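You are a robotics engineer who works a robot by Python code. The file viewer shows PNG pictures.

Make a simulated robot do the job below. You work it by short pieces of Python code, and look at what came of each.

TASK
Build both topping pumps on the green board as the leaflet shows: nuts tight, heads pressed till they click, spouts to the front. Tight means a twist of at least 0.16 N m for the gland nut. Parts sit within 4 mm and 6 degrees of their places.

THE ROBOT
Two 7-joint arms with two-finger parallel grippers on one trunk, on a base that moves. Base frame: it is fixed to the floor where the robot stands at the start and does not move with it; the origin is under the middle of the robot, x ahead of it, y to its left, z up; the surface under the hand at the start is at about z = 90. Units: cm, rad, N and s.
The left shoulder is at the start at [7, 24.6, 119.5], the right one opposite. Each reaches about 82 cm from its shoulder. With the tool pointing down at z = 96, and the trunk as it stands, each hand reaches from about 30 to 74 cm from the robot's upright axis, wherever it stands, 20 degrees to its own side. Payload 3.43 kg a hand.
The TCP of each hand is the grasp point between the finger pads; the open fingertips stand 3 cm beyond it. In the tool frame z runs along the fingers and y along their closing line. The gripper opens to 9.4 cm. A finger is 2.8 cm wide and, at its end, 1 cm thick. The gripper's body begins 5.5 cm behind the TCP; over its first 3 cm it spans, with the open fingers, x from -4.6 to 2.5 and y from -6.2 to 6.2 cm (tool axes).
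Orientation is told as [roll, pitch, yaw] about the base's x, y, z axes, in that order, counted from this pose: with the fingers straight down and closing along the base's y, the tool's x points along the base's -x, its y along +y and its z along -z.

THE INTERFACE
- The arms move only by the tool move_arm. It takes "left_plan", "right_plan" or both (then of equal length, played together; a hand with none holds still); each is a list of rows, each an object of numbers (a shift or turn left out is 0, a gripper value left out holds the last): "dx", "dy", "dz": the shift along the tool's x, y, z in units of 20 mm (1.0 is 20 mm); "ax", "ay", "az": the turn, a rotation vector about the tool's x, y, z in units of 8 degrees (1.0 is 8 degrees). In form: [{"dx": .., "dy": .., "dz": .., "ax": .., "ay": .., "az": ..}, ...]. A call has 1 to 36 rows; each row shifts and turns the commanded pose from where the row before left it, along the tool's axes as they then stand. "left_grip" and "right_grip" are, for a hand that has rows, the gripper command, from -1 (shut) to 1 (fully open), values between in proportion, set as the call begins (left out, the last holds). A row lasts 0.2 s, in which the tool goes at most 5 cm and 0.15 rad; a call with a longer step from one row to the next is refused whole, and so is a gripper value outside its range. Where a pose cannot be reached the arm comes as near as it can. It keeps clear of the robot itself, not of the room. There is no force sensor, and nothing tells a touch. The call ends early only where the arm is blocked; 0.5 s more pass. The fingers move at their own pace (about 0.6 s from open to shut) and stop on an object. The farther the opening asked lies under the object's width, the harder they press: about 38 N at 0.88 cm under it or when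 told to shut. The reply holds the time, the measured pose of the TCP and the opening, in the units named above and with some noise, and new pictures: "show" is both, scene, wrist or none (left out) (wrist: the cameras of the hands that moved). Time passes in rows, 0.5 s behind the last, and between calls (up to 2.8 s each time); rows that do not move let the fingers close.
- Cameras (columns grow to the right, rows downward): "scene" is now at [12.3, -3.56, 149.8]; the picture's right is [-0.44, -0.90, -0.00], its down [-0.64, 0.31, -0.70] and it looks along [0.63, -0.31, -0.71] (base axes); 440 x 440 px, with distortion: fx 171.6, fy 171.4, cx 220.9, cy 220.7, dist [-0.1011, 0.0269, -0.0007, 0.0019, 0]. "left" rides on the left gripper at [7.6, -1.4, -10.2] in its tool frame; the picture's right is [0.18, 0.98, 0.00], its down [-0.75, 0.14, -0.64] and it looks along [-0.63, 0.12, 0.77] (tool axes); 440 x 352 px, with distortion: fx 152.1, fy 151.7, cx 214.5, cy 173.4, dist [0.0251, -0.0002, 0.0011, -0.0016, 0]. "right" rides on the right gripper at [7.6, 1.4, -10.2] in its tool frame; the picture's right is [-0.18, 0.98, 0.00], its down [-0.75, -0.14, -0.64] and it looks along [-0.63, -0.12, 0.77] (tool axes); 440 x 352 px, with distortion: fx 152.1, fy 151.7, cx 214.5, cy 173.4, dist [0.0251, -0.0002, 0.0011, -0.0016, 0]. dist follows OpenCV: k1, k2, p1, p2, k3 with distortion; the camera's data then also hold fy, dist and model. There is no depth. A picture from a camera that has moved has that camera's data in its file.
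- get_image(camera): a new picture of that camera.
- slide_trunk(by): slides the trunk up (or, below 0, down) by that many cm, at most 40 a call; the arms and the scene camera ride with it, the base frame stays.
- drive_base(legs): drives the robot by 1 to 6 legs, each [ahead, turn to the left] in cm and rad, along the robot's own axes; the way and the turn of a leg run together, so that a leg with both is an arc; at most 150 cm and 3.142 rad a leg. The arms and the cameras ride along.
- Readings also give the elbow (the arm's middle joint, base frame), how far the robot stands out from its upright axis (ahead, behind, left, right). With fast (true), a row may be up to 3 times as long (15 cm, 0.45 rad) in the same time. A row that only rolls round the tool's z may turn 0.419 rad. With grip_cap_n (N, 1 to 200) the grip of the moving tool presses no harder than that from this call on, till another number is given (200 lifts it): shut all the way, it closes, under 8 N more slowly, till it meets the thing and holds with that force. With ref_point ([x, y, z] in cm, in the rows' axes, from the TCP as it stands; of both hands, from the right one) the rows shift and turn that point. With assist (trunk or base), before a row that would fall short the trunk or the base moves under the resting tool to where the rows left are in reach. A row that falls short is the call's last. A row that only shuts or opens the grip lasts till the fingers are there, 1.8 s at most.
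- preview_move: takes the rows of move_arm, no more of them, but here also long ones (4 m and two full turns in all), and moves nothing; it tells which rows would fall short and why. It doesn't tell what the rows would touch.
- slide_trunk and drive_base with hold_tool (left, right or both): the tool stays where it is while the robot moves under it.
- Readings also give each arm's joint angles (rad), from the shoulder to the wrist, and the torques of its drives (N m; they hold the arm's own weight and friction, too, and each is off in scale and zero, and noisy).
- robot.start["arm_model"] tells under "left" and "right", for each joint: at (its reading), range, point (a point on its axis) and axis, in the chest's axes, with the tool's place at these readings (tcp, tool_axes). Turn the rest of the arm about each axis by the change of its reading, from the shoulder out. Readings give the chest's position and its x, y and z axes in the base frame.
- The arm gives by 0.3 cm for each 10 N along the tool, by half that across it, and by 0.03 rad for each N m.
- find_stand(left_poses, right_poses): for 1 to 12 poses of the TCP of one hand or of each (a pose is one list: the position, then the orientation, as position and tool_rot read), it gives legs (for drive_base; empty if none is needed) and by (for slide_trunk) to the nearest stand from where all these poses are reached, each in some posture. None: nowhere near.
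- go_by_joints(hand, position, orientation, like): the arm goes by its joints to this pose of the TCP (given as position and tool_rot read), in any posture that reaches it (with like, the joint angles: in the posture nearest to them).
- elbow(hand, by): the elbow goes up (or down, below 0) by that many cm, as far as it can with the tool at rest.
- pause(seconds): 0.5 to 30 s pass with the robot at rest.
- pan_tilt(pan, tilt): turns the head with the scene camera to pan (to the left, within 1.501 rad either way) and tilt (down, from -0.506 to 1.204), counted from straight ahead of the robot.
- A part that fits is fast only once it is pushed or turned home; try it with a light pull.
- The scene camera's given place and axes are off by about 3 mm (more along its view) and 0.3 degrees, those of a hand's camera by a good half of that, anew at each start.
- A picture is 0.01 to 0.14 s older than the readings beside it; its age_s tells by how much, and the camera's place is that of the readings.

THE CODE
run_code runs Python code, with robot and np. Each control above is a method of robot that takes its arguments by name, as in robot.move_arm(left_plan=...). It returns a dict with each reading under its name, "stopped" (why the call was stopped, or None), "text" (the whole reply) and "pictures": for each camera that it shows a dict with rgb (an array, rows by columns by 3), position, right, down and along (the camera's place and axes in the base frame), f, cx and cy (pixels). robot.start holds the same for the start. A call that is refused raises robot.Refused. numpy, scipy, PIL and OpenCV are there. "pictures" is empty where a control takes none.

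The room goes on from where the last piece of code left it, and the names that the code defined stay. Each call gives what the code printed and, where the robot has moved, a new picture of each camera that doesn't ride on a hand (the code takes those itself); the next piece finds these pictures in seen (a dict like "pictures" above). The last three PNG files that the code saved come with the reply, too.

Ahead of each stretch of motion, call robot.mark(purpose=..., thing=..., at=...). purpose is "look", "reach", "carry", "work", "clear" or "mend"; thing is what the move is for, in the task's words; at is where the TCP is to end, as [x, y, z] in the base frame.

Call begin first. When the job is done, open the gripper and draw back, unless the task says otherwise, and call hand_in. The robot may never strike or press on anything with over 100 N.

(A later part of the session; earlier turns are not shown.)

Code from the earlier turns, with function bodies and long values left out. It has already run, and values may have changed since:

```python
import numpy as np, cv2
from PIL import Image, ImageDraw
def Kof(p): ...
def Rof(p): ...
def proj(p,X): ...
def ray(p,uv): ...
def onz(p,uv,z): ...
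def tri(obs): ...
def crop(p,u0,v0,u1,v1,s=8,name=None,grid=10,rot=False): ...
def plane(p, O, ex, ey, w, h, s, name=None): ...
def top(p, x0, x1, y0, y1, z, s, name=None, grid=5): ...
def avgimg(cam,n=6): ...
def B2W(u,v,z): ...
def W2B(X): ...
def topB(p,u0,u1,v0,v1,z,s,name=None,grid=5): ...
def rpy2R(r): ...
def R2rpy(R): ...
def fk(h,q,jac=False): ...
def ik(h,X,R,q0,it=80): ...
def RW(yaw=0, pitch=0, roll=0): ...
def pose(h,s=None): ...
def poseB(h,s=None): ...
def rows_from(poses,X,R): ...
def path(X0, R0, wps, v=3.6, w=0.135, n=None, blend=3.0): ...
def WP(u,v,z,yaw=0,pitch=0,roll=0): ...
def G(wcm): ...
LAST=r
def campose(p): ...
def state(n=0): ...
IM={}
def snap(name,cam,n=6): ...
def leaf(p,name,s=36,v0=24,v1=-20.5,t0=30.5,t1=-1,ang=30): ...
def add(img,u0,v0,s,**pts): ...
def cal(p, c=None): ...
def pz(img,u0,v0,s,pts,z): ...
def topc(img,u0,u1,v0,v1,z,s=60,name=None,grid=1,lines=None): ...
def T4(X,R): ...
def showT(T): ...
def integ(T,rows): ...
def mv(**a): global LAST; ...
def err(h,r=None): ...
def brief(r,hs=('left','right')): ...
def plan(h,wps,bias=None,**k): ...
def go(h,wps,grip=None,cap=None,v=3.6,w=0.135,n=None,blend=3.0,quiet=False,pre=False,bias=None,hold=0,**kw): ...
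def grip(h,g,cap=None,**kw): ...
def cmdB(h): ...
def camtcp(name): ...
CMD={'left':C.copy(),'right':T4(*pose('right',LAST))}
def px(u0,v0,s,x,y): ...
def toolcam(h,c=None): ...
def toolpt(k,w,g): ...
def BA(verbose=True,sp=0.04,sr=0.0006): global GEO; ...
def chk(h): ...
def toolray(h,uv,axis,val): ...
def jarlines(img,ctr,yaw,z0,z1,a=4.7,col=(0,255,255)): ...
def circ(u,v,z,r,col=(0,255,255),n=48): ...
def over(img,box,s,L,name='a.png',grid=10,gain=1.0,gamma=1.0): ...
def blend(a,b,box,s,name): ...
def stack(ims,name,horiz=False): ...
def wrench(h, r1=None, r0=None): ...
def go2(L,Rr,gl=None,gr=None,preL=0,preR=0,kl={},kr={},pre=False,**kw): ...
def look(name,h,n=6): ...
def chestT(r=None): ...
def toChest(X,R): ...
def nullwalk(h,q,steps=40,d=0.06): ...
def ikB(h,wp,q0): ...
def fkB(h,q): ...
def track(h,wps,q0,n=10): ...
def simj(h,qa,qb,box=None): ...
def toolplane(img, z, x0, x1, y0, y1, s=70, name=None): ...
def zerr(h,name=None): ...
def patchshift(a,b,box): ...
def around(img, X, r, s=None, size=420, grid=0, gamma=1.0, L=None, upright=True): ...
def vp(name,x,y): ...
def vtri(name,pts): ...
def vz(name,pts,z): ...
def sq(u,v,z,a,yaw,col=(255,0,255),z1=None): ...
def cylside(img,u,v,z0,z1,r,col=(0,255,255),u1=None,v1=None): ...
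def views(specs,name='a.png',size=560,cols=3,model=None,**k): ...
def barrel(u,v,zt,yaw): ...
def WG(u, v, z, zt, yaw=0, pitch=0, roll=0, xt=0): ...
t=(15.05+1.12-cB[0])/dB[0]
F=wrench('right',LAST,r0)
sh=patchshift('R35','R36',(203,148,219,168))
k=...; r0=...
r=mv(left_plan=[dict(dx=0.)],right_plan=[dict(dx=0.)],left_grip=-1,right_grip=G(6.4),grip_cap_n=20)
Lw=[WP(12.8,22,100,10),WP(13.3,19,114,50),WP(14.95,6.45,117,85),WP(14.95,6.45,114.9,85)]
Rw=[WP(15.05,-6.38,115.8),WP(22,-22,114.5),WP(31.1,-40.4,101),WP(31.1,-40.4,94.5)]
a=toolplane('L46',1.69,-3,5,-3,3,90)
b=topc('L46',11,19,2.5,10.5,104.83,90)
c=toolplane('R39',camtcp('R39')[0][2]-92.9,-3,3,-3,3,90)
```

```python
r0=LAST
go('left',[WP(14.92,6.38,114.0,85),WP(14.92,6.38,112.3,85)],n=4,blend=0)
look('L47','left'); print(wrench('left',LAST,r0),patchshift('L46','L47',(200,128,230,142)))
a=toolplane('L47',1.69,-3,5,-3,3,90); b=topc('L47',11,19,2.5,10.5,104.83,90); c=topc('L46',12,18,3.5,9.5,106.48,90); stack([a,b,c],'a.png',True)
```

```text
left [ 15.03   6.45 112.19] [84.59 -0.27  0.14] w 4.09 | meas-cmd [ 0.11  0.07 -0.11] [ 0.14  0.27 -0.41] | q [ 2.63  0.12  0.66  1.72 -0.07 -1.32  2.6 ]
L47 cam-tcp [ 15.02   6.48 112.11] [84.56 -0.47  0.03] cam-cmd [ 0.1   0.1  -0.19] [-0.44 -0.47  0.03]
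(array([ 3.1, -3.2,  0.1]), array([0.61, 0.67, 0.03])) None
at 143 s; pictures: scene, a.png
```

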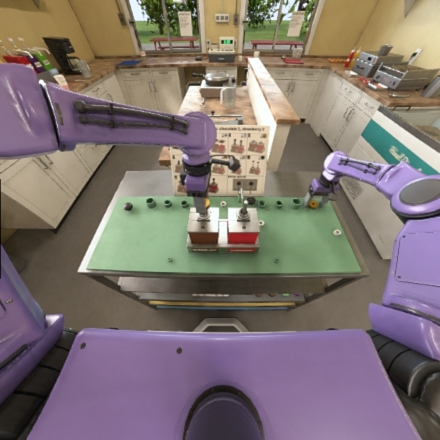

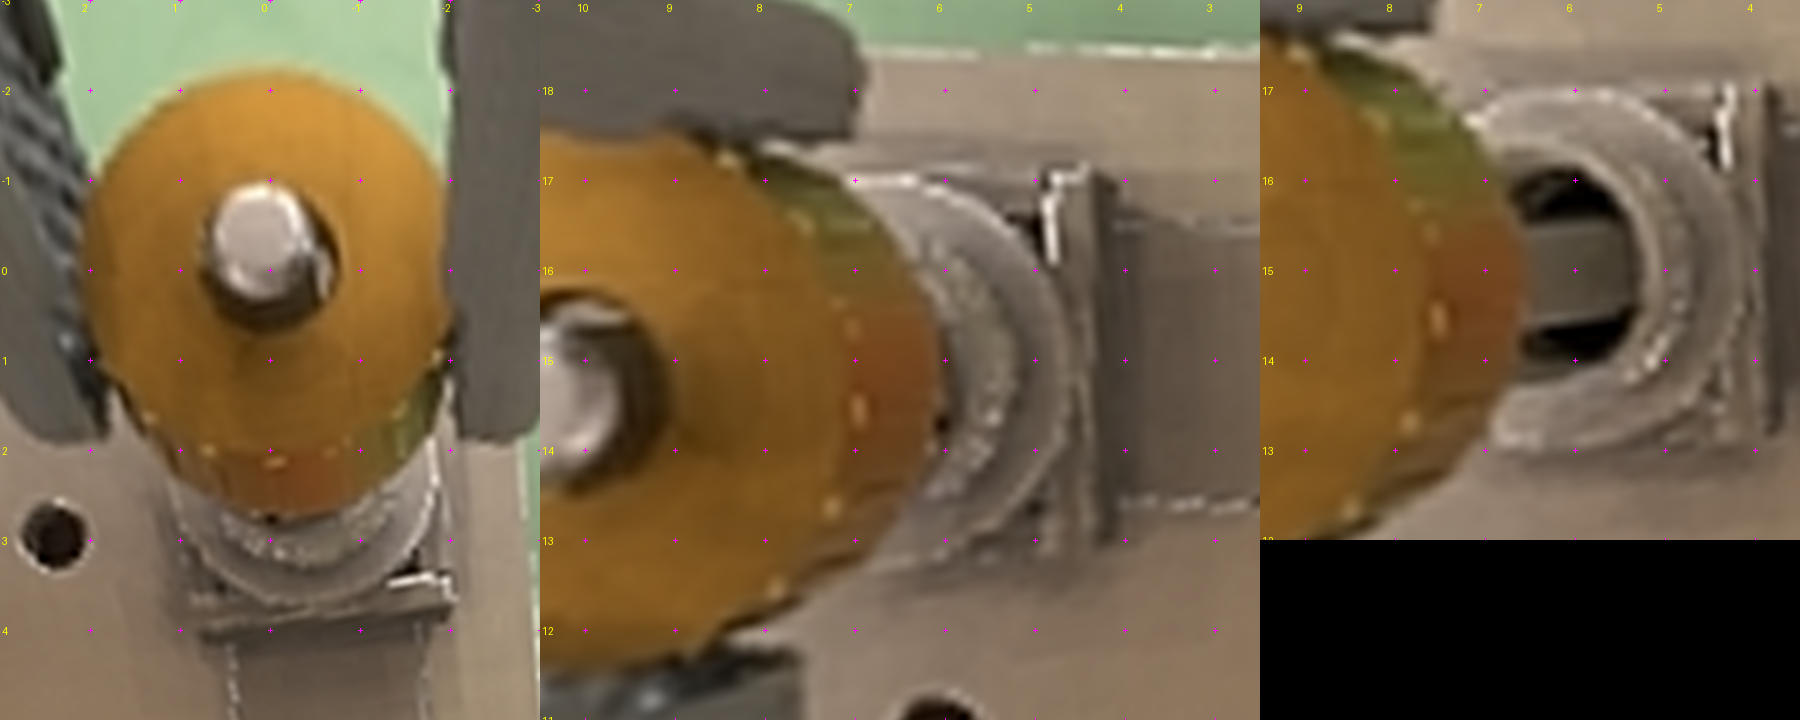

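```python
import inspect
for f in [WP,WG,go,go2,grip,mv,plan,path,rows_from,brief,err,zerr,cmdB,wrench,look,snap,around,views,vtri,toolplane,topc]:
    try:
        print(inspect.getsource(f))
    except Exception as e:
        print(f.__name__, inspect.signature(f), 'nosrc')
print(cmdB('left'),cmdB('right'))
print(LAST['text'])
```

```text
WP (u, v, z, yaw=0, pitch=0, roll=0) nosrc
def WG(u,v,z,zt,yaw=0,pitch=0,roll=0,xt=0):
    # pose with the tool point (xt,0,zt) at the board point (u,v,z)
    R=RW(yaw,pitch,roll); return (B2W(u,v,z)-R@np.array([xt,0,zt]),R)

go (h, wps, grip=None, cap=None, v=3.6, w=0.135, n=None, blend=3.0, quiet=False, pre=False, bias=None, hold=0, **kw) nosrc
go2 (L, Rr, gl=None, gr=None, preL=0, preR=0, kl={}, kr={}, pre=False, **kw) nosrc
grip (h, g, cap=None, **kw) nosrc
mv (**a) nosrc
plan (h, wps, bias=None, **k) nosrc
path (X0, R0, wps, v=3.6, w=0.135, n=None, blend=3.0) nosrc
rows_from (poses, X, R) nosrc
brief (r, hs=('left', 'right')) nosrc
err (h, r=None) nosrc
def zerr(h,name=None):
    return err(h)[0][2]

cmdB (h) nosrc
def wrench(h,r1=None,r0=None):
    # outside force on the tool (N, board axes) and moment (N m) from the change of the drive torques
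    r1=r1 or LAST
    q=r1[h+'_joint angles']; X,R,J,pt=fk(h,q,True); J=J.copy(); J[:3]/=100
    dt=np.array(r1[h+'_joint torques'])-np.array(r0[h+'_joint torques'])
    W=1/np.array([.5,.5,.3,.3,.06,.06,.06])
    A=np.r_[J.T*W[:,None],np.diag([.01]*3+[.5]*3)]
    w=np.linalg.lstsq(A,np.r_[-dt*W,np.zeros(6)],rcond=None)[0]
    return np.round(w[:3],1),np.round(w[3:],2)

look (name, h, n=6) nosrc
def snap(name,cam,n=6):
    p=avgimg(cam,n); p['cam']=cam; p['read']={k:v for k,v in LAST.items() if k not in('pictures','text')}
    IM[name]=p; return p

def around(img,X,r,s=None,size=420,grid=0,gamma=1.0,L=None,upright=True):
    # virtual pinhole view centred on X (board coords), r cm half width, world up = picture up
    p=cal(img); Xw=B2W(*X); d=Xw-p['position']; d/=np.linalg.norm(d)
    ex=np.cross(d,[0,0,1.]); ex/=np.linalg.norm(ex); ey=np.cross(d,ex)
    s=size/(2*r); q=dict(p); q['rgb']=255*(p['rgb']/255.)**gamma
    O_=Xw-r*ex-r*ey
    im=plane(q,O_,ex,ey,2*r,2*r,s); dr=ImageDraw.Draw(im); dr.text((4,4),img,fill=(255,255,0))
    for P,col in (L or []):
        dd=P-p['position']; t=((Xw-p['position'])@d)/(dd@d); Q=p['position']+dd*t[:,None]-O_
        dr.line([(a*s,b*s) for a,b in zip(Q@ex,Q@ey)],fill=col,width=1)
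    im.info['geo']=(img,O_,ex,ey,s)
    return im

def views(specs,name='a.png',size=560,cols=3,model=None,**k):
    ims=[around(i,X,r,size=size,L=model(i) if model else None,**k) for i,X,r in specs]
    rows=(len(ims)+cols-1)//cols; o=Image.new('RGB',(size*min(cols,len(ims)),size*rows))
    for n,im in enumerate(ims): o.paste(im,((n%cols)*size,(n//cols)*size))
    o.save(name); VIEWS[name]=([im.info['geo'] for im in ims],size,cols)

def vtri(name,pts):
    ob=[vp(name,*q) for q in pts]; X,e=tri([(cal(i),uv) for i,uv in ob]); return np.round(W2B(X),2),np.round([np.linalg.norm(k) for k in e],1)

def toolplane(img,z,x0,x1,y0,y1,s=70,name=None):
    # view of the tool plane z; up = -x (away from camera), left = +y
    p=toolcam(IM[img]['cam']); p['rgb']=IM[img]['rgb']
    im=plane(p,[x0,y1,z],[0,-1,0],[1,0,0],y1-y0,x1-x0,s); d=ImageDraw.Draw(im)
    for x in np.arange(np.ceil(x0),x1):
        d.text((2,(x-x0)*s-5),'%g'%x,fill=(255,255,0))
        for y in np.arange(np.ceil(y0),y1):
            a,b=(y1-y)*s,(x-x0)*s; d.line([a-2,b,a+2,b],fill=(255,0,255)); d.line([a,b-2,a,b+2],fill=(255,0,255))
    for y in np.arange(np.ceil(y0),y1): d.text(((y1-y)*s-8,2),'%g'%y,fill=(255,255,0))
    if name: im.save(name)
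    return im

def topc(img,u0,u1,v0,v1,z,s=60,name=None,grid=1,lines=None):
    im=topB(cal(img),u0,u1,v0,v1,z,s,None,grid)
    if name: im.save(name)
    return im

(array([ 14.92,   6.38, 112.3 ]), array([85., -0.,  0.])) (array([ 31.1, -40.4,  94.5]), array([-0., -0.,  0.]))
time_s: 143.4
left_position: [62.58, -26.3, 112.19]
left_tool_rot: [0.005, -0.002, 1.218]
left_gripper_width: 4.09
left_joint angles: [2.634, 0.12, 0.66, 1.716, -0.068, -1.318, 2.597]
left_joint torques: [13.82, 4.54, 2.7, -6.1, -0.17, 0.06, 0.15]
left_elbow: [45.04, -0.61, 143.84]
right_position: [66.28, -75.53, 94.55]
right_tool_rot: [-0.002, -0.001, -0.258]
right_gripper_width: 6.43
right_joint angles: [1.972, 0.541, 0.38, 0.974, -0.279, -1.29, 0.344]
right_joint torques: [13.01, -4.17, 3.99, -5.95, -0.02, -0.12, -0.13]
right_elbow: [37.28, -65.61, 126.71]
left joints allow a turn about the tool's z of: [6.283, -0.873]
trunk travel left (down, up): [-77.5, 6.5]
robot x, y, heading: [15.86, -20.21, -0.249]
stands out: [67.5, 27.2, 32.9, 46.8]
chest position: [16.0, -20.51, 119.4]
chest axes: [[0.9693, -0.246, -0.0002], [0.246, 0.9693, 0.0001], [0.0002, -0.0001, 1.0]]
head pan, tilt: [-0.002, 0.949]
at 143 s; pictures: none, as the robot has not moved
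```

```python
look('L48','left'); look('R40','right'); snap('S13','scene')
for n in ['L48','R40','S13']:
    Image.fromarray(np.clip(IM[n]['rgb'],0,255).astype('uint8')).resize((IM[n]['rgb'].shape[1]*2,IM[n]['rgb'].shape[0]*2),Image.BICUBIC).save(n+'.png')
print(robot.start['arm_model']['left'])
```

```text
L48 cam-tcp [ 15.02   6.48 112.11] [84.56 -0.47  0.03] cam-cmd [ 0.1   0.1  -0.19] [-0.44 -0.47  0.03]
R40 cam-tcp [ 30.92 -40.35  94.6 ] [-0.02 -0.11 -0.13] cam-cmd [-0.18  0.05  0.1 ] [-0.02 -0.11 -0.13]
{'at': [2.65412, -0.06091, 0.80198, 1.24058, 0.27105, -1.82788, 1.35071], 'range': [[-1.15192, 2.96706], [-0.40143, 2.56563], [-2.56563, 2.56563], [0.03491, 2.51327], [-2.86234, 2.86234], [-2.86234, 2.86234], [-3.00197, 3.00197]], 'point': [[6.99, 17.72, 0.01], [6.99, 24.64, 0.0], [11.05, 24.12, 7.67], [22.28, 20.75, 24.46], [30.65, 13.8, 26.66], [46.88, -2.09, 25.33], [46.88, -2.09, 19.83]], 'axis': [[0.0, -1.0, 0.0001], [-0.8836, 0.0001, 0.4683], [-0.4674, 0.0608, -0.8819], [0.6549, 0.6939, -0.2993], [-0.7133, 0.6984, 0.0585], [-0.8453, -0.189, 0.4997], [-0.0007, 0.0006, 1.0]], 'slides': [False, False, False, False, False, False, False], 'tcp': [46.89, -2.1, 6.33], 'tool_axes': [[-1.0, -0.0004, -0.0007], [-0.0004, 1.0, -0.0006], [0.0007, -0.0006, -1.0]]}
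at 143 s; pictures: L48.png, R40.png, S13.png
```

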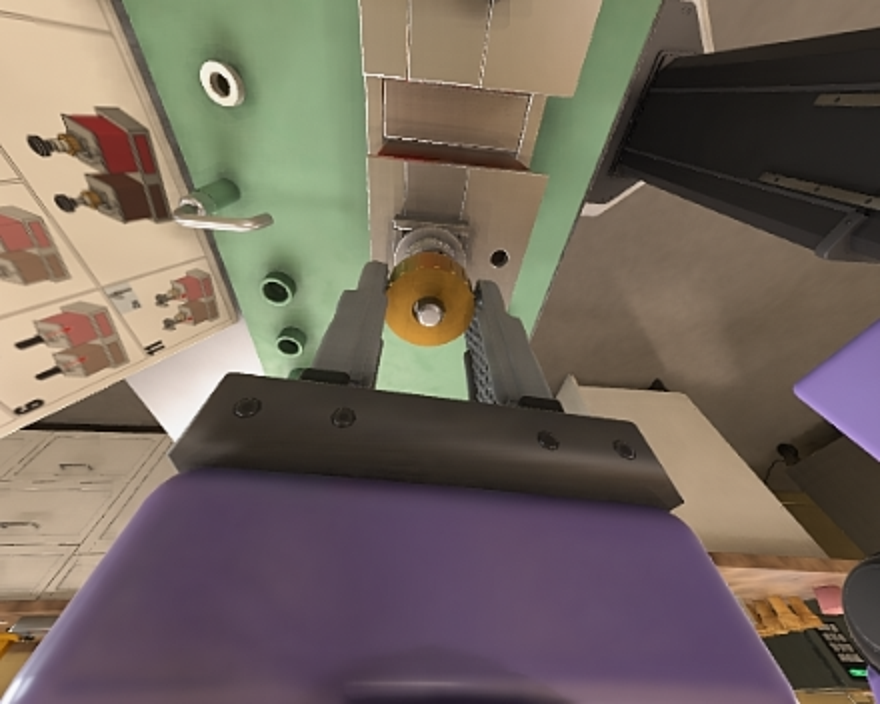

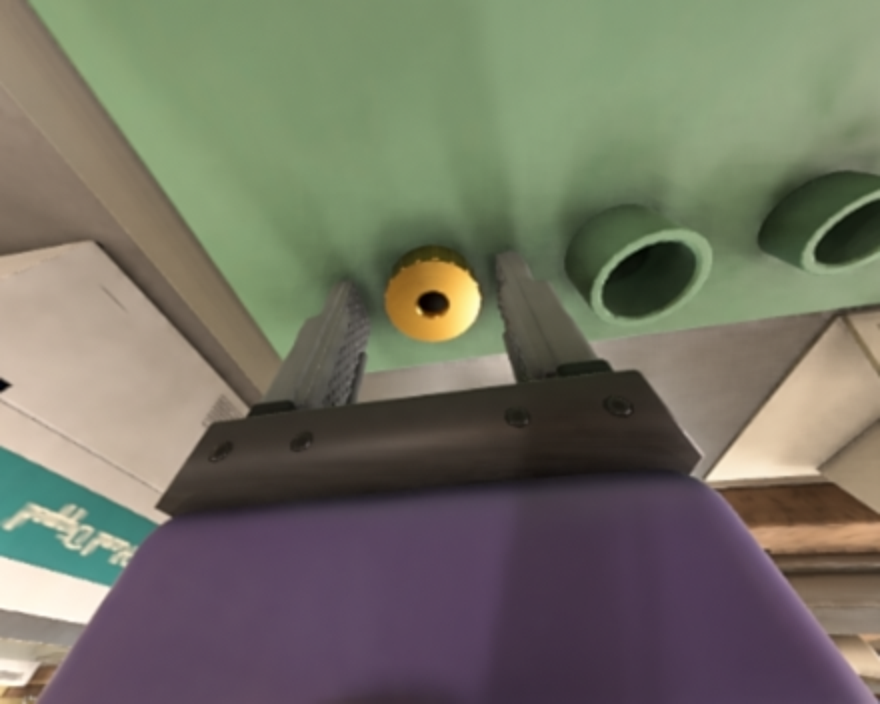

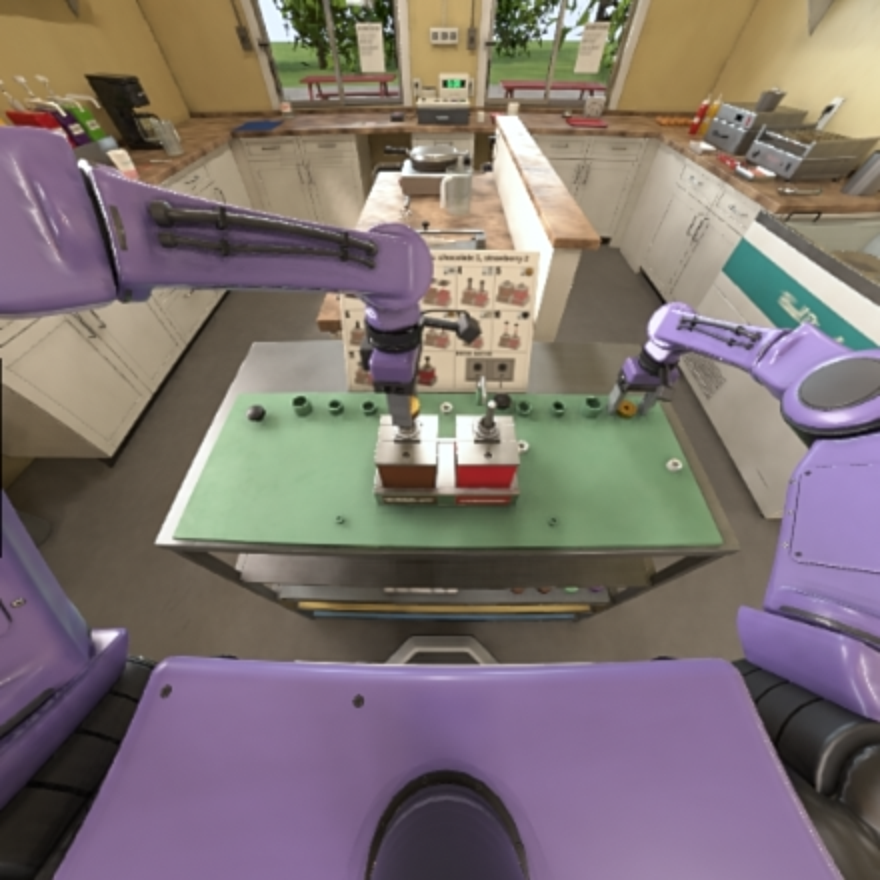

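```python
robot.mark(purpose='carry',thing='left gland nut',at=list(map(float,WP(14.92,6.38,109.7)[0])))
r0L=dict(LAST)
go('left',[WP(14.92,6.38,109.7,85)],v=0.7)
print(err('left'),wrench('left',LAST,r0L))
look('L49','left')
views([('L49',(15,6.5,106.5),4.5),('L48',(15,6.5,107),4.5)],'a.png',size=600,cols=2)
```

```text
left [ 14.92   6.38 109.71] [84.64 -0.27  0.14] w 4.09 | meas-cmd [0.   0.   0.01] [ 0.14  0.27 -0.36] | q [ 2.59  0.11  0.65  1.74 -0.12 -1.24  2.59]
(array([0.00433163, 0.00416207, 0.01      ]), array([ 0.13997974,  0.27496773, -0.35615743])) (array([1.9, 0.7, 0.2]), array([-0.07,  0.44, -0.06]))
L49 cam-tcp [ 15.1    6.37 109.59] [84.64 -0.37  0.07] cam-cmd [ 0.18 -0.01 -0.11] [-0.36 -0.37  0.07]
at 145 s; pictures: scene, a.png
```

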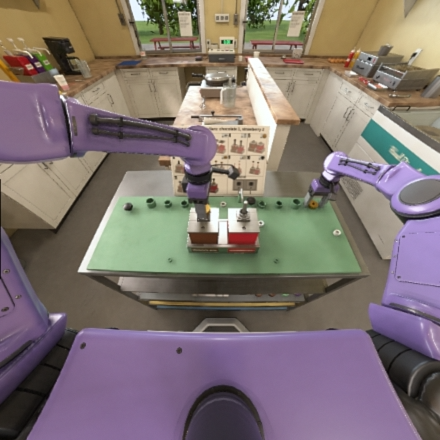

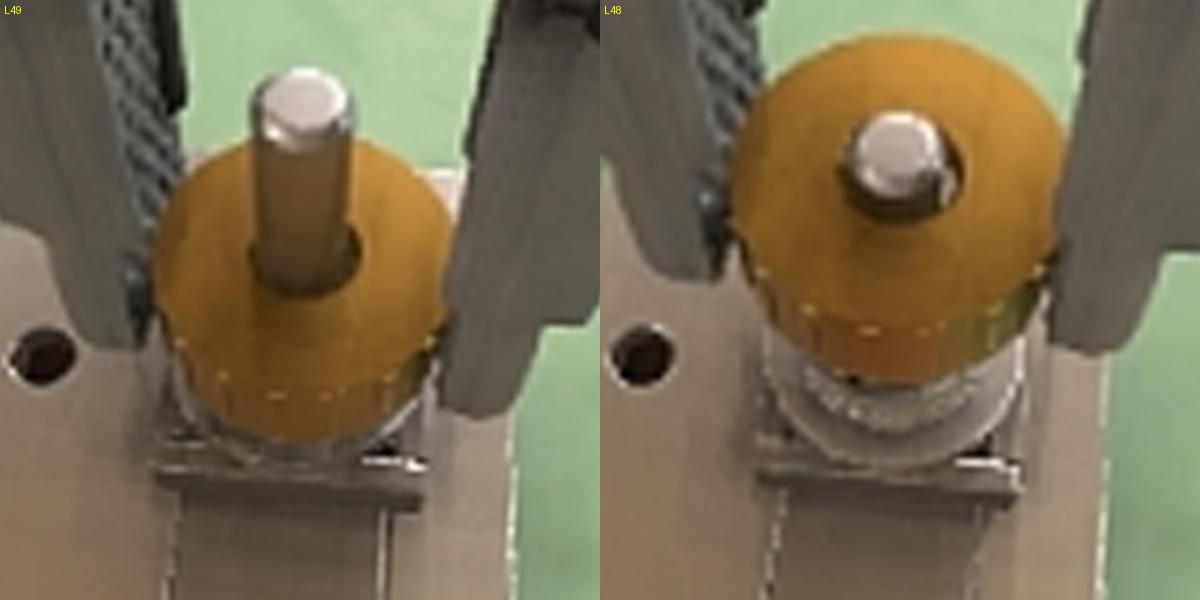

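```python
robot.mark(purpose='work',thing='left gland nut',at=list(map(float,WP(14.92,6.38,108.7)[0])))
go('left',[WP(14.9,6.38,109.3,85)],v=0.4)
print(err('left'),wrench('left',LAST,r0L))
look('L50','left')
views([('L49',(15,6.5,106.5),4.5),('L50',(15,6.5,106.5),4.5)],'a.png',size=600,cols=2)
```

```text
left [ 14.93   6.52 109.09] [84.64 -0.22  0.14] w 4.09 | meas-cmd [ 0.03  0.14 -0.21] [ 0.13  0.22 -0.36] | q [ 2.59  0.11  0.65  1.75 -0.13 -1.23  2.59]
(array([ 0.02979662,  0.14006694, -0.21      ]), array([ 0.13480865,  0.21790571, -0.356215  ])) (array([ 2.2, -0.7, -0.1]), array([ 0.25,  0.46, -0.02]))
L50 cam-tcp [ 15.13   6.62 109.3 ] [84.62 -0.3   0.03] cam-cmd [0.23 0.24 0.  ] [-0.38 -0.3   0.03]
at 145 s; pictures: scene, a.png
```

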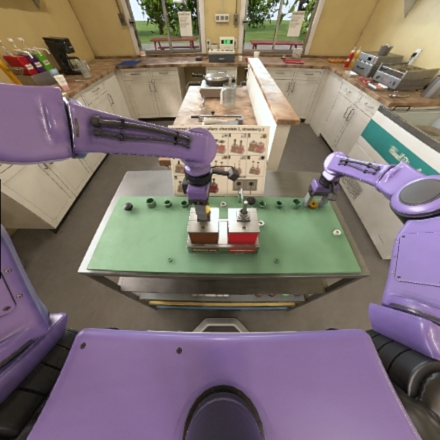

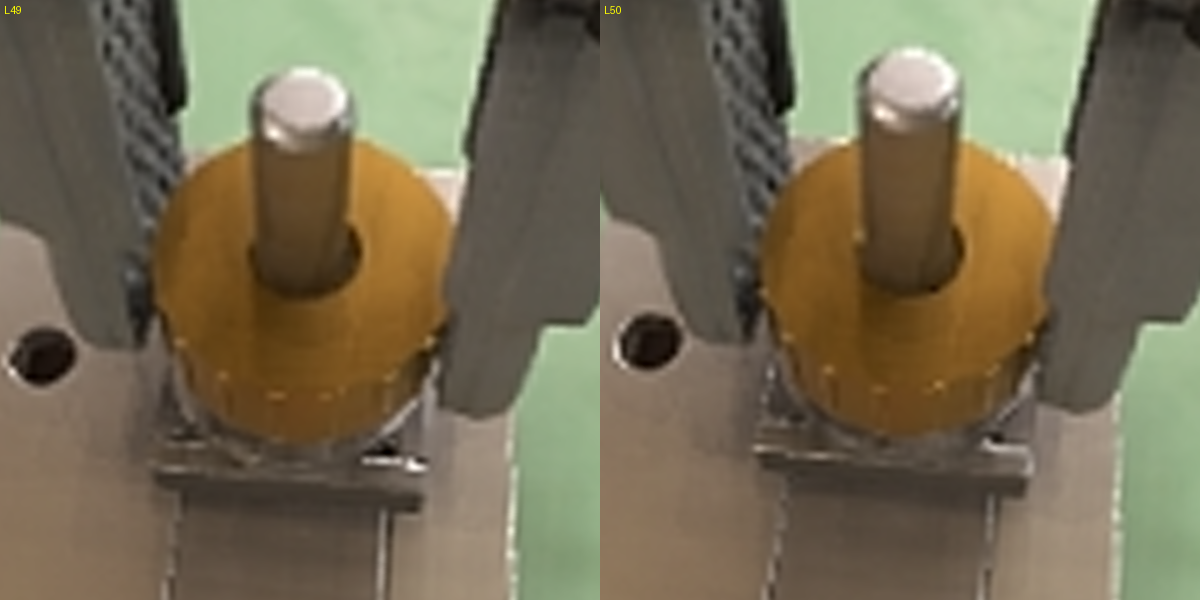

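```python
go('left',[WP(14.9,6.38,108.95,85)],v=0.4)
print(err('left'),wrench('left',LAST,r0L),LAST['left_joint torques'])
look('L51','left')
def rel(a,b,box): return patchshift(a,b,box)
views([('L50',(15,6.5,106.5),4.5),('L51',(15,6.5,106.5),4.5)],'a.png',size=600,cols=2)
```

```text
left [ 14.9    6.52 109.08] [85.1   0.    0.06] w 4.09 | meas-cmd [-0.    0.14  0.13] [ 0.06 -0.    0.1 ] | q [ 2.59  0.11  0.64  1.75 -0.13 -1.22  2.59]
(array([-0.00176254,  0.1420718 ,  0.13      ]), array([ 0.05708218, -0.00494289,  0.10192145])) (array([4.3, 1.3, 9.2]), array([ 0.  ,  0.41, -0.13])) [10.68, 1.85, 2.25, -2.55, 0.32, 0.17, 0.27]
L51 cam-tcp [ 15.1    6.62 109.29] [85.06  0.01 -0.06] cam-cmd [0.2  0.24 0.34] [ 0.06  0.01 -0.06]
at 146 s; pictures: scene, a.png
```

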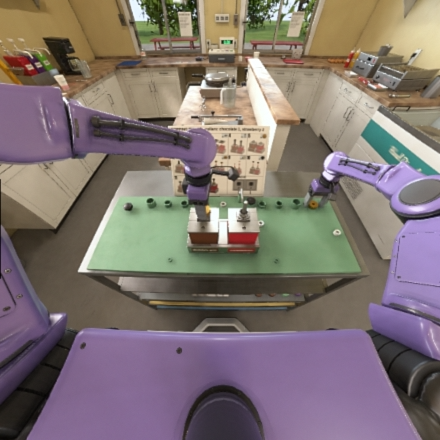

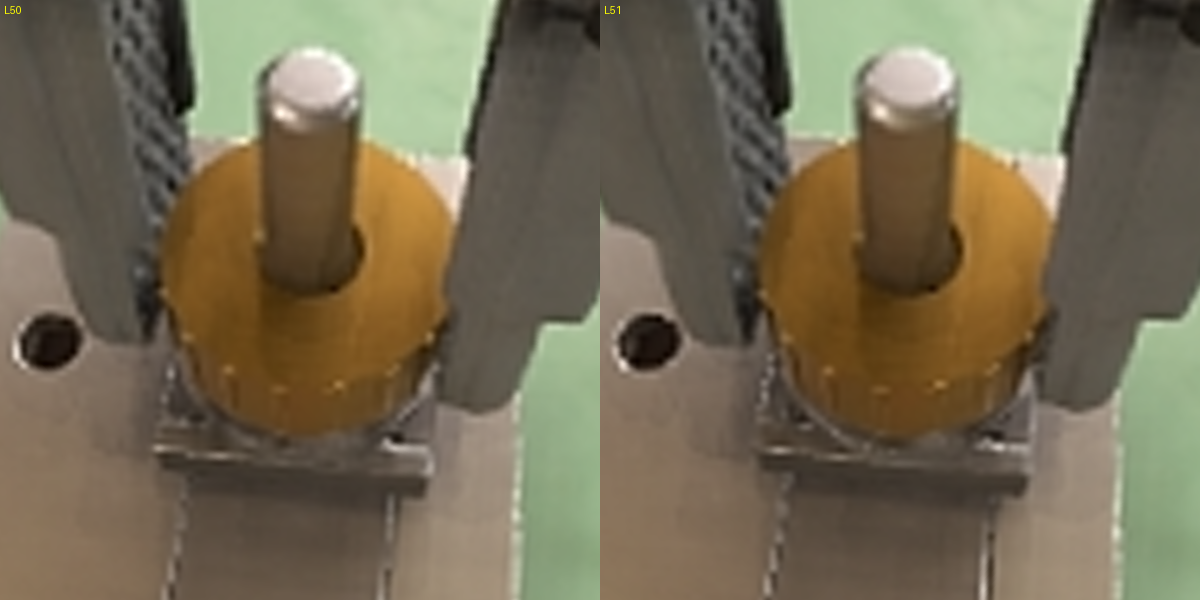

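```python
def screw(h,ax,xt,y0,y1,z0,z1,w=0.148,**k):
    n=int(np.ceil(abs(np.radians(y1-y0))/w))
    poses=[WG(ax[0],ax[1],z0+(z1-z0)*t,0,y0+(y1-y0)*t,xt=xt) for t in np.arange(1,n+1)/n]
    X,R=CMD[h]
    rows=rows_from(poses,X,R)
    r=mv(**{h+'_plan':rows},**k)
    e=err(h)
    print('yaw %.0f cmdz %.2f | meas-cmd'%(y1,z1),np.round(e[0],2),np.round(e[1],2),'q7 %.2f'%r[h+'_joint angles'][6],'tau',r[h+'_joint torques'],'w',r[h+'_gripper_width'],r['stopped'])
    return r
print(CMD['left']); 
t=rows_from([WG(14.91,6.46,108.95,0,80,xt=-0.08)],*CMD['left']); print(t)
print(robot.get_image.__doc__)
```

```text
[[ -0.33873792  -0.94088077   0.          62.43541243]
 [ -0.94088077   0.33873792  -0.         -26.33780857]
 [  0.           0.          -1.         108.95      ]
 [  0.           0.           0.           1.        ]]
Traceback (most recent call last):
  File "code92", line 11, in <module>
    t=rows_from([WG(14.91,6.46,108.95,0,80,xt=-0.08)],*CMD['left']); print(t)
TypeError: rows_from() takes 3 positional arguments but 5 were given
at 146 s; pictures: none, as the robot has not moved
```

```python
def screwrows(h,ax,xt,y0,y1,z0,z1,w=0.148):
    n=int(np.ceil(abs(np.radians(y1-y0))/w))
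    poses=[WG(ax[0],ax[1],z0+(z1-z0)*t,0,y0+(y1-y0)*t,xt=xt) for t in np.arange(1,n+1)/n]
    T=CMD[h]
    return rows_from(poses,T[:3,3],T[:3,:3])
rw=screwrows('left',(14.91,6.46),-0.08,85,0,108.95,108.95)
print(type(rw),len(rw)); print(rw[:2])
```

```text
<class 'list'> 11
[{'dx': -0.0006467942303638196, 'dy': 0.003883571304309286, 'dz': -6.076793196405414e-19, 'ax': 3.344939835012874e-17, 'ay': 7.834531575822467e-17, 'az': 0.965909090909093}, {'dx': -0.0003632275929529667, 'dy': 0.005378315084860132, 'dz': 0.0, 'ax': 0.0, 'ay': 0.0, 'az': 0.9659090909090912}]
at 146 s; pictures: none, as the robot has not moved
```

```python
def screw(h,ax,xt,y0,y1,z0,z1,w=0.148,**k):
    r=mv(**{h+'_plan':screwrows(h,ax,xt,y0,y1,z0,z1,w)},**k)
    e=err(h)
    print('yaw %.0f cmdz %.2f | meas-cmd'%(y1,z1),np.round(e[0],2),np.round(e[1],2),'q7 %.2f'%r[h+'_joint angles'][6],'tau',r[h+'_joint torques'],'w',r[h+'_gripper_width'],r['stopped'])
    return r
r=screw('left',(14.91,6.46),-0.08,85,-5,108.95,108.92)
print(wrench('left',LAST,r0L))
look('L52','left')
views([('L51',(15,6.5,106.5),4.5),('L52',(15,6.5,106.5),4.5)],'a.png',size=600,cols=2)
```

```text
yaw -5 cmdz 108.92 | meas-cmd [ 0.01 -0.02  0.15] [ 0.04 -0.18  0.26] q7 1.39 tau [11.83, 1.74, 4.3, -1.79, 0.15, -0.3, 0.13] w 4.04 None
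(array([11.3,  3.7,  3.2]), array([-1.02,  1.55,  0.03]))
L52 cam-tcp [ 14.94   6.42 109.16] [-4.73  0.26 -0.1 ] cam-cmd [ 0.11 -0.05  0.24] [ 0.27  0.26 -0.1 ]
at 149 s; pictures: scene, a.png
```

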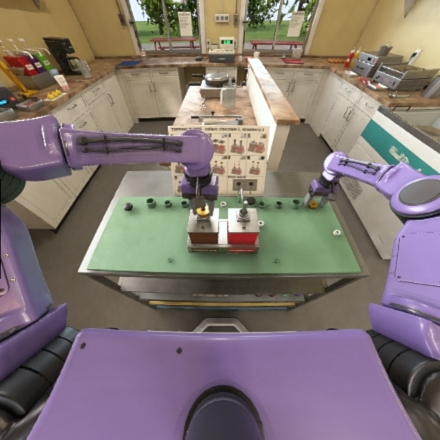

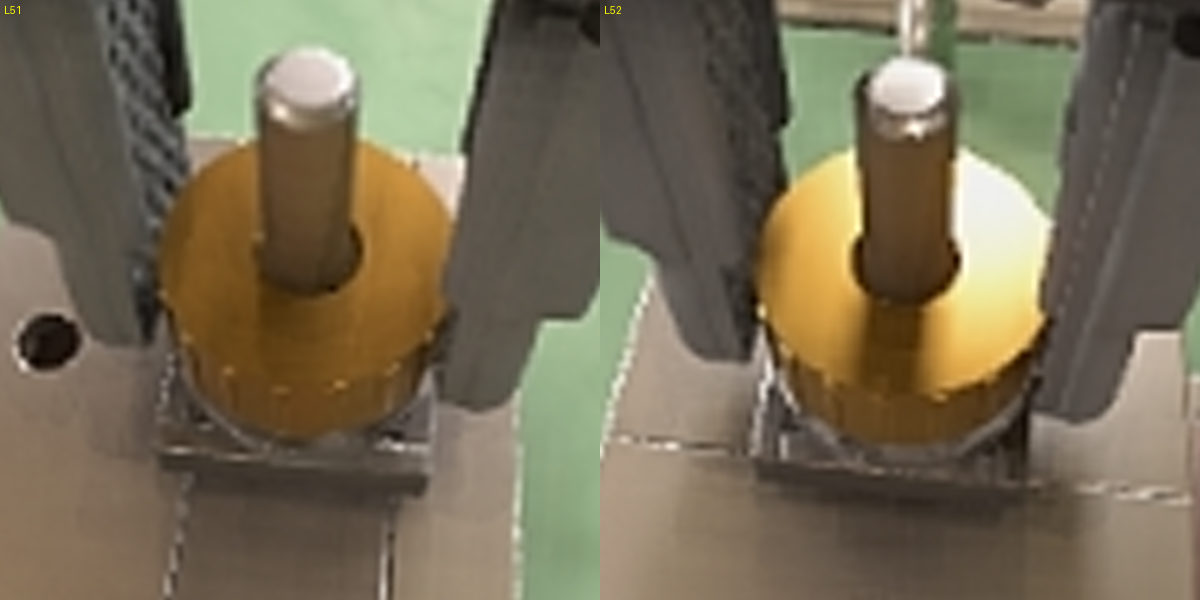

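```python
r=screw('left',(14.91,6.46),-0.08,-5,-95,108.92,108.85)
look('L53','left')
views([('L51',(15,6.5,106.5),4.5),('L53',(15,6.5,106.5),4.5)],'a.png',size=600,cols=2)
stack([crop(IM[n],180,105,250,185,8) for n in ['L51','L52','L53']],'b.png',True)
```

```text
yaw -95 cmdz 108.85 | meas-cmd [-0.14  0.04  0.09] [-0.18 -0.1   0.14] q7 0.07 tau [12.87, 1.23, 5.01, -1.46, -0.1, -0.25, 0.11] w 4.02 None
L53 cam-tcp [ 14.99   6.45 109.11] [-94.97   0.21  -0.13] cam-cmd [ 0.07 -0.09  0.26] [ 0.03  0.21 -0.13]
at 152 s; pictures: scene, a.png, b.png
```

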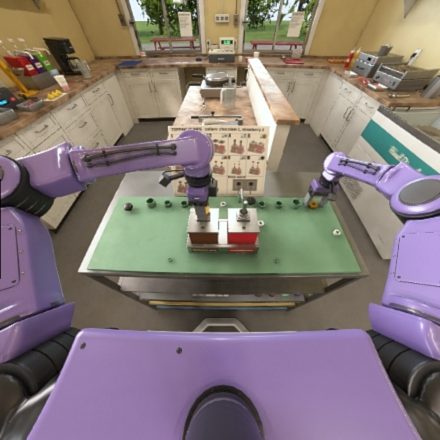

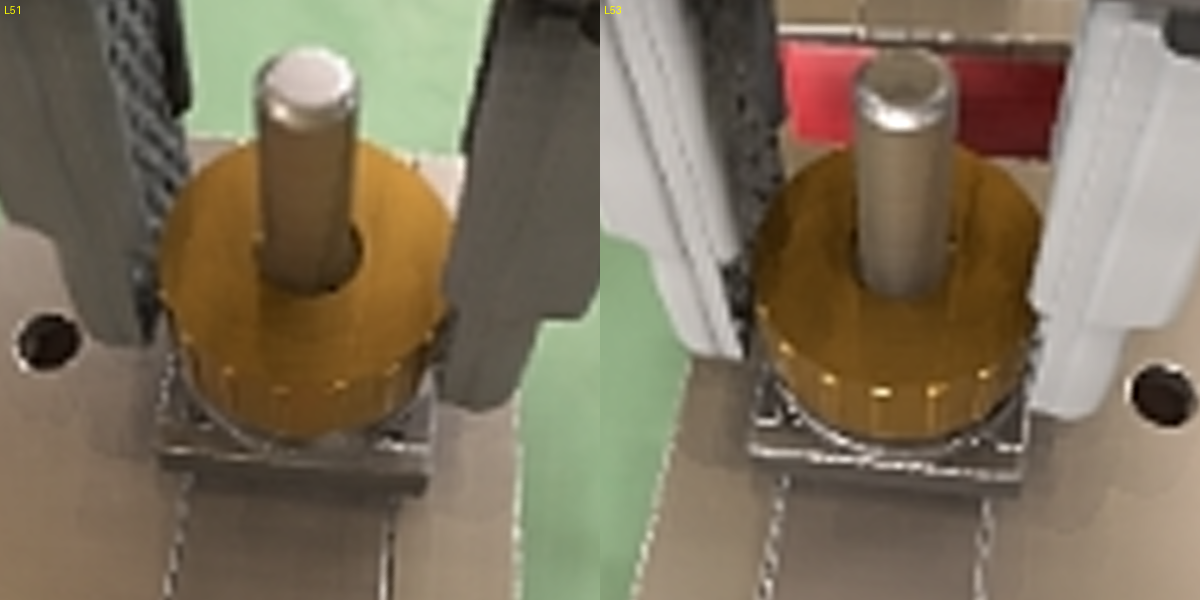

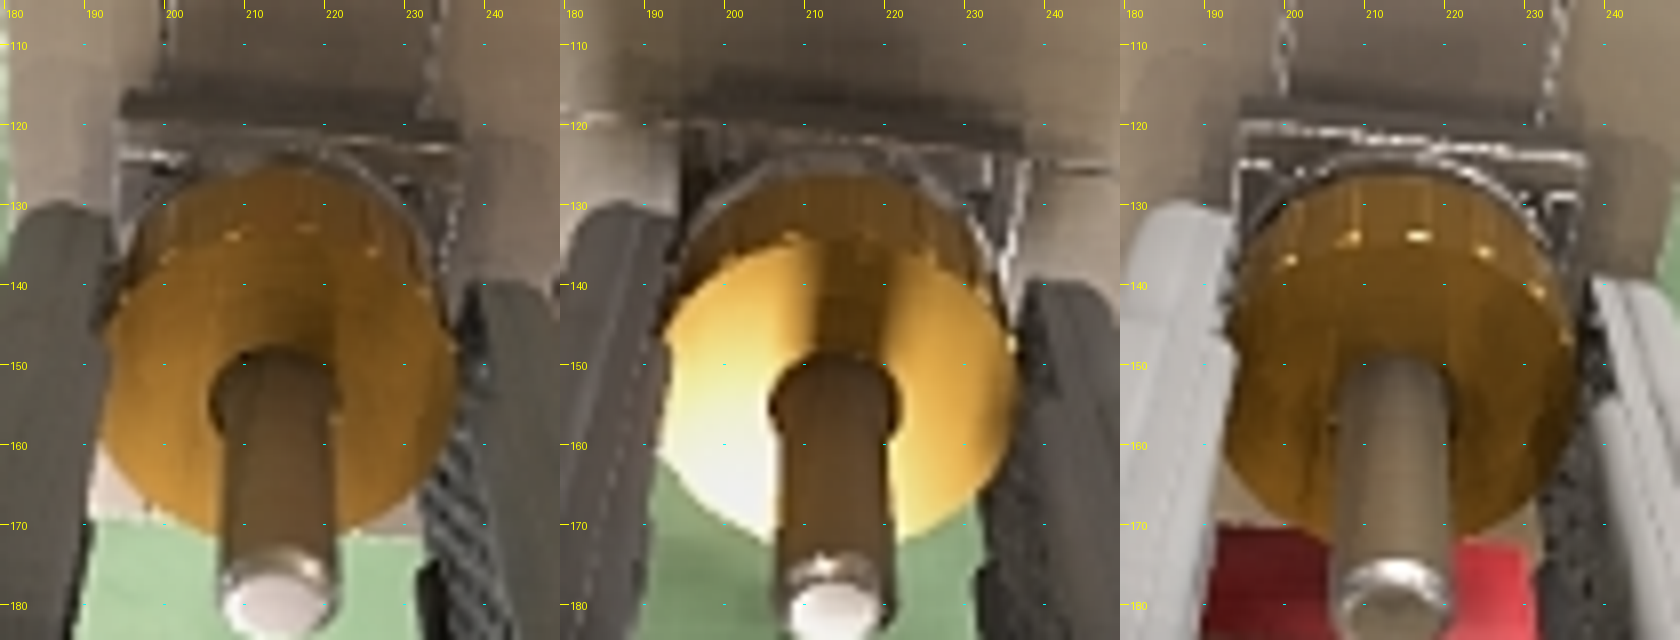

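```python
y=-95; z=108.85
for dy in (80,45,40):
    r=screw('left',(14.91,6.46),-0.08,y,y-dy,z,z-0.3*dy/360); y-=dy; z-=0.3*dy/360
    if abs(r['left_joint torques'][6]-0.12)>0.15 or r['stopped']: break
yL,zL=y,z
look('L54','left')
stack([crop(IM[n],180,105,250,185,8) for n in ['L51','L53','L54']],'b.png',True)
print([l for l in LAST['text'].split('\n') if 'allow' in l])
```

```text
yaw -175 cmdz 108.78 | meas-cmd [-0.19  0.13  0.12] [-0.2   0.27  0.03] q7 -1.14 tau [13.89, 0.87, 5.78, -0.99, -0.46, -0.33, 0.19] w 4.02 None
yaw -220 cmdz 108.75 | meas-cmd [-0.08  0.06  0.23] [-0.1   0.24  0.05] q7 -1.81 tau [13.52, 0.46, 5.34, 0.23, -0.49, -0.17, 0.18] w 4.02 None
yaw -260 cmdz 108.71 | meas-cmd [-0.03  0.08  0.25] [-0.12  0.04  0.17] q7 -2.39 tau [12.66, -0.49, 4.96, 1.1, 0.1, 0.24, 0.12] w 4.02 None
L54 cam-tcp [ 15.08   6.42 108.88] [100.14  -0.04  -0.18] cam-cmd [0.16 0.04 0.17] [ 0.14 -0.04 -0.18]
["left joints allow a turn about the tool's z of: [0.873, -6.283]"]
at 157 s; pictures: scene, b.png
```

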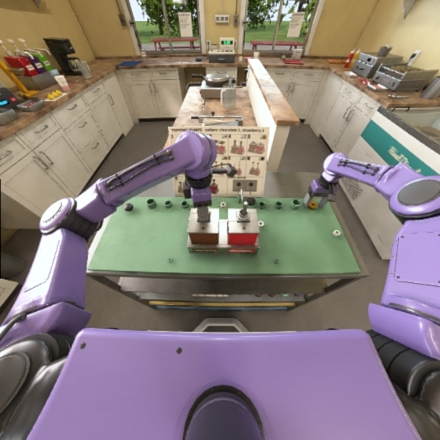

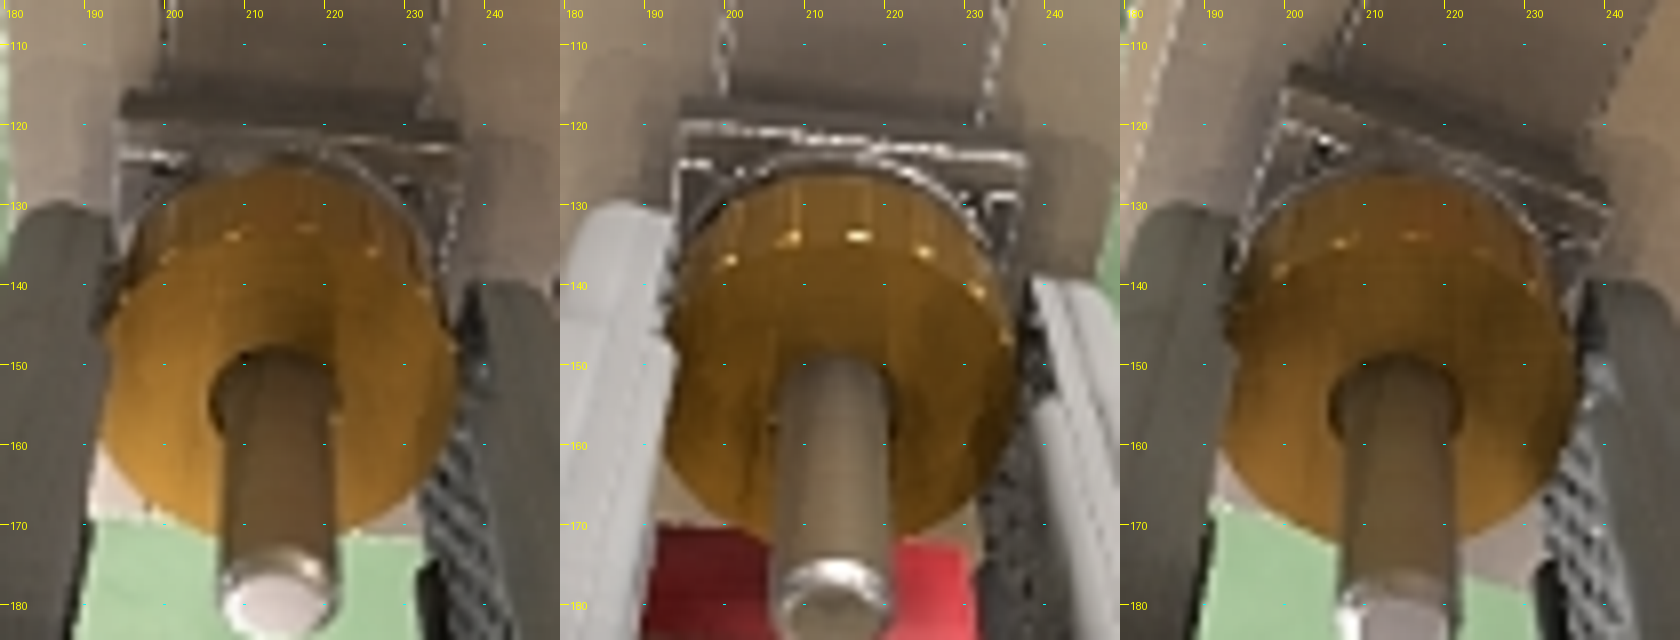

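```python
r=screw('left',(14.91,6.46),-0.08,yL,yL-33,zL,zL-0.02); yL-=33; zL-=0.02
look('L55','left')
views([('L51',(15,6.5,105.5),3.5),('L55',(15,6.5,105.5),3.5)],'a.png',size=700,cols=2,gamma=0.8)
print([l for l in LAST['text'].split('\n') if 'allow' in l])
snap('S14','scene',12)
views([('S14',(15,0,105),10)],'b.png',size=800,cols=1)
```

```text
yaw -293 cmdz 108.69 | meas-cmd [0.02 0.07 0.25] [-0.14  0.12  0.4 ] q7 -2.85 tau [12.59, 0.09, 4.79, 1.47, 0.03, -0.01, 0.12] w 4.02 None
L55 cam-tcp [ 14.85   6.47 108.96] [67.42 -0.1  -0.13] cam-cmd [-0.03  0.08  0.27] [ 0.42 -0.1  -0.13]
["left joints allow a turn about the tool's z of: [0.349, -6.283]"]
at 159 s; pictures: scene, a.png, b.png
```

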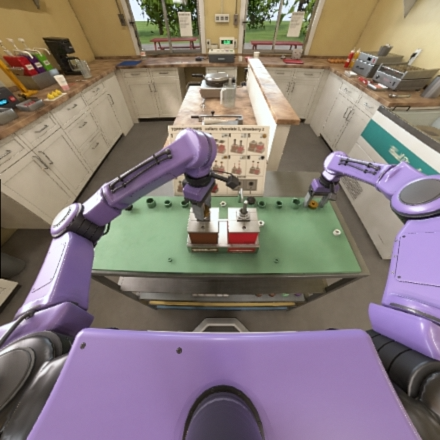

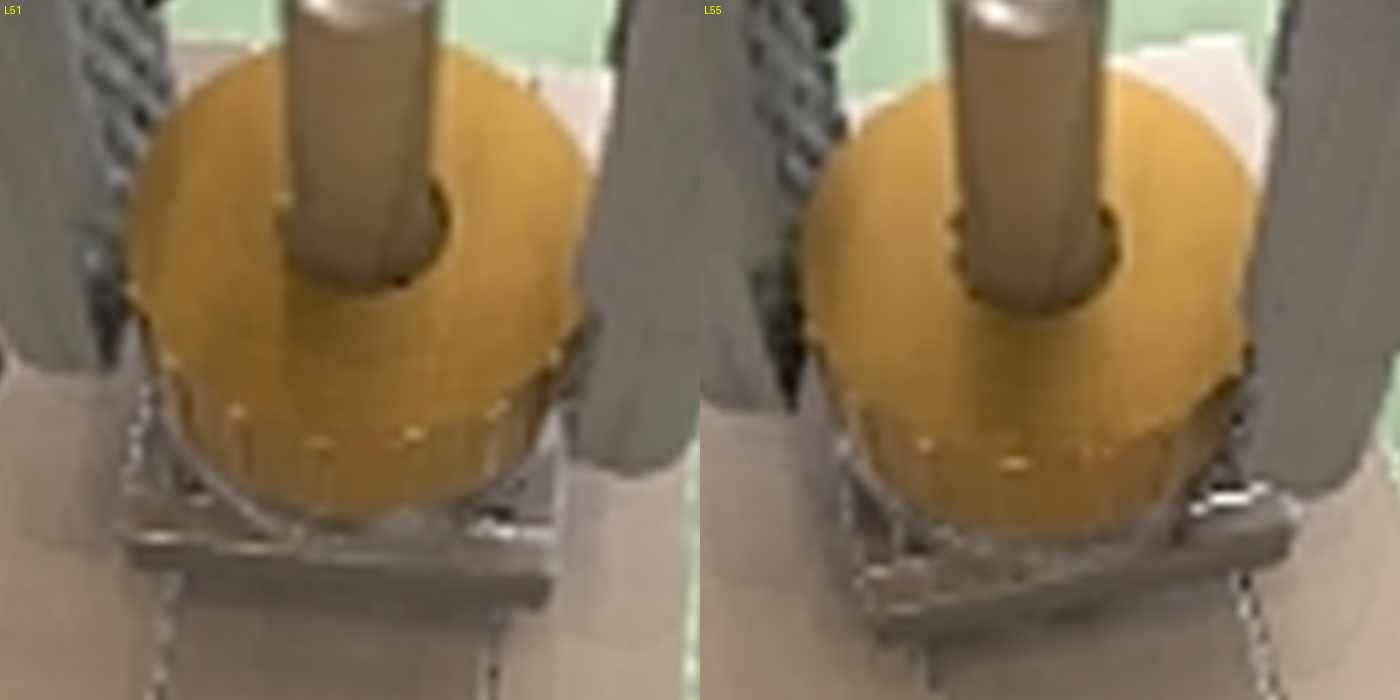

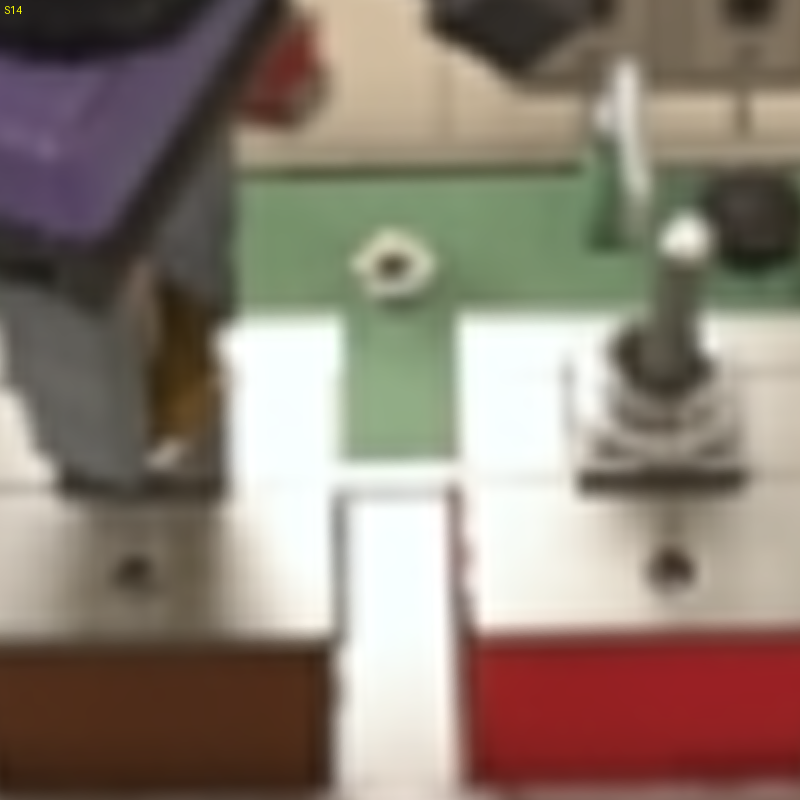

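```python
robot.mark(purpose='work',thing='left gland nut',at=list(map(float,WP(14.92,6.42,108.7)[0])))
def rollrows(deg):
    n=int(np.ceil(abs(np.radians(deg))/0.415)); return [dict(az=-deg/8/n)]*n   # deg>0: counter-clockwise from above
rows=[dict(dz=-0.06),dict(dz=-0.06)]+rollrows(360)
print(robot.preview_move(left_plan=rows)['text'][:400])
r=mv(left_plan=rows,left_grip=G(5.7)); brief(r,('left',)); print(cmdB('left'))
yL+=360; zL+=0.24
look('L56','left')
stack([crop(IM[n],170,105,260,195,7) for n in ['L55','L56']],'b.png',True)
```

```text
every row is in reach
left [ 14.91   6.47 108.75] [67.05  0.3   0.12] w 5.72 | meas-cmd [ 0.03  0.09 -0.18] [ 0.12 -0.3   0.05] | q [ 2.54  0.16  0.7   1.76 -0.22 -1.24  2.36]
(array([ 14.88,   6.39, 108.93]), array([67., -0.,  0.]))
L56 cam-tcp [ 15.12   6.44 108.77] [66.94  0.18  0.19] cam-cmd [ 0.24  0.05 -0.16] [-0.06  0.18  0.19]
at 163 s; pictures: scene, b.png
```

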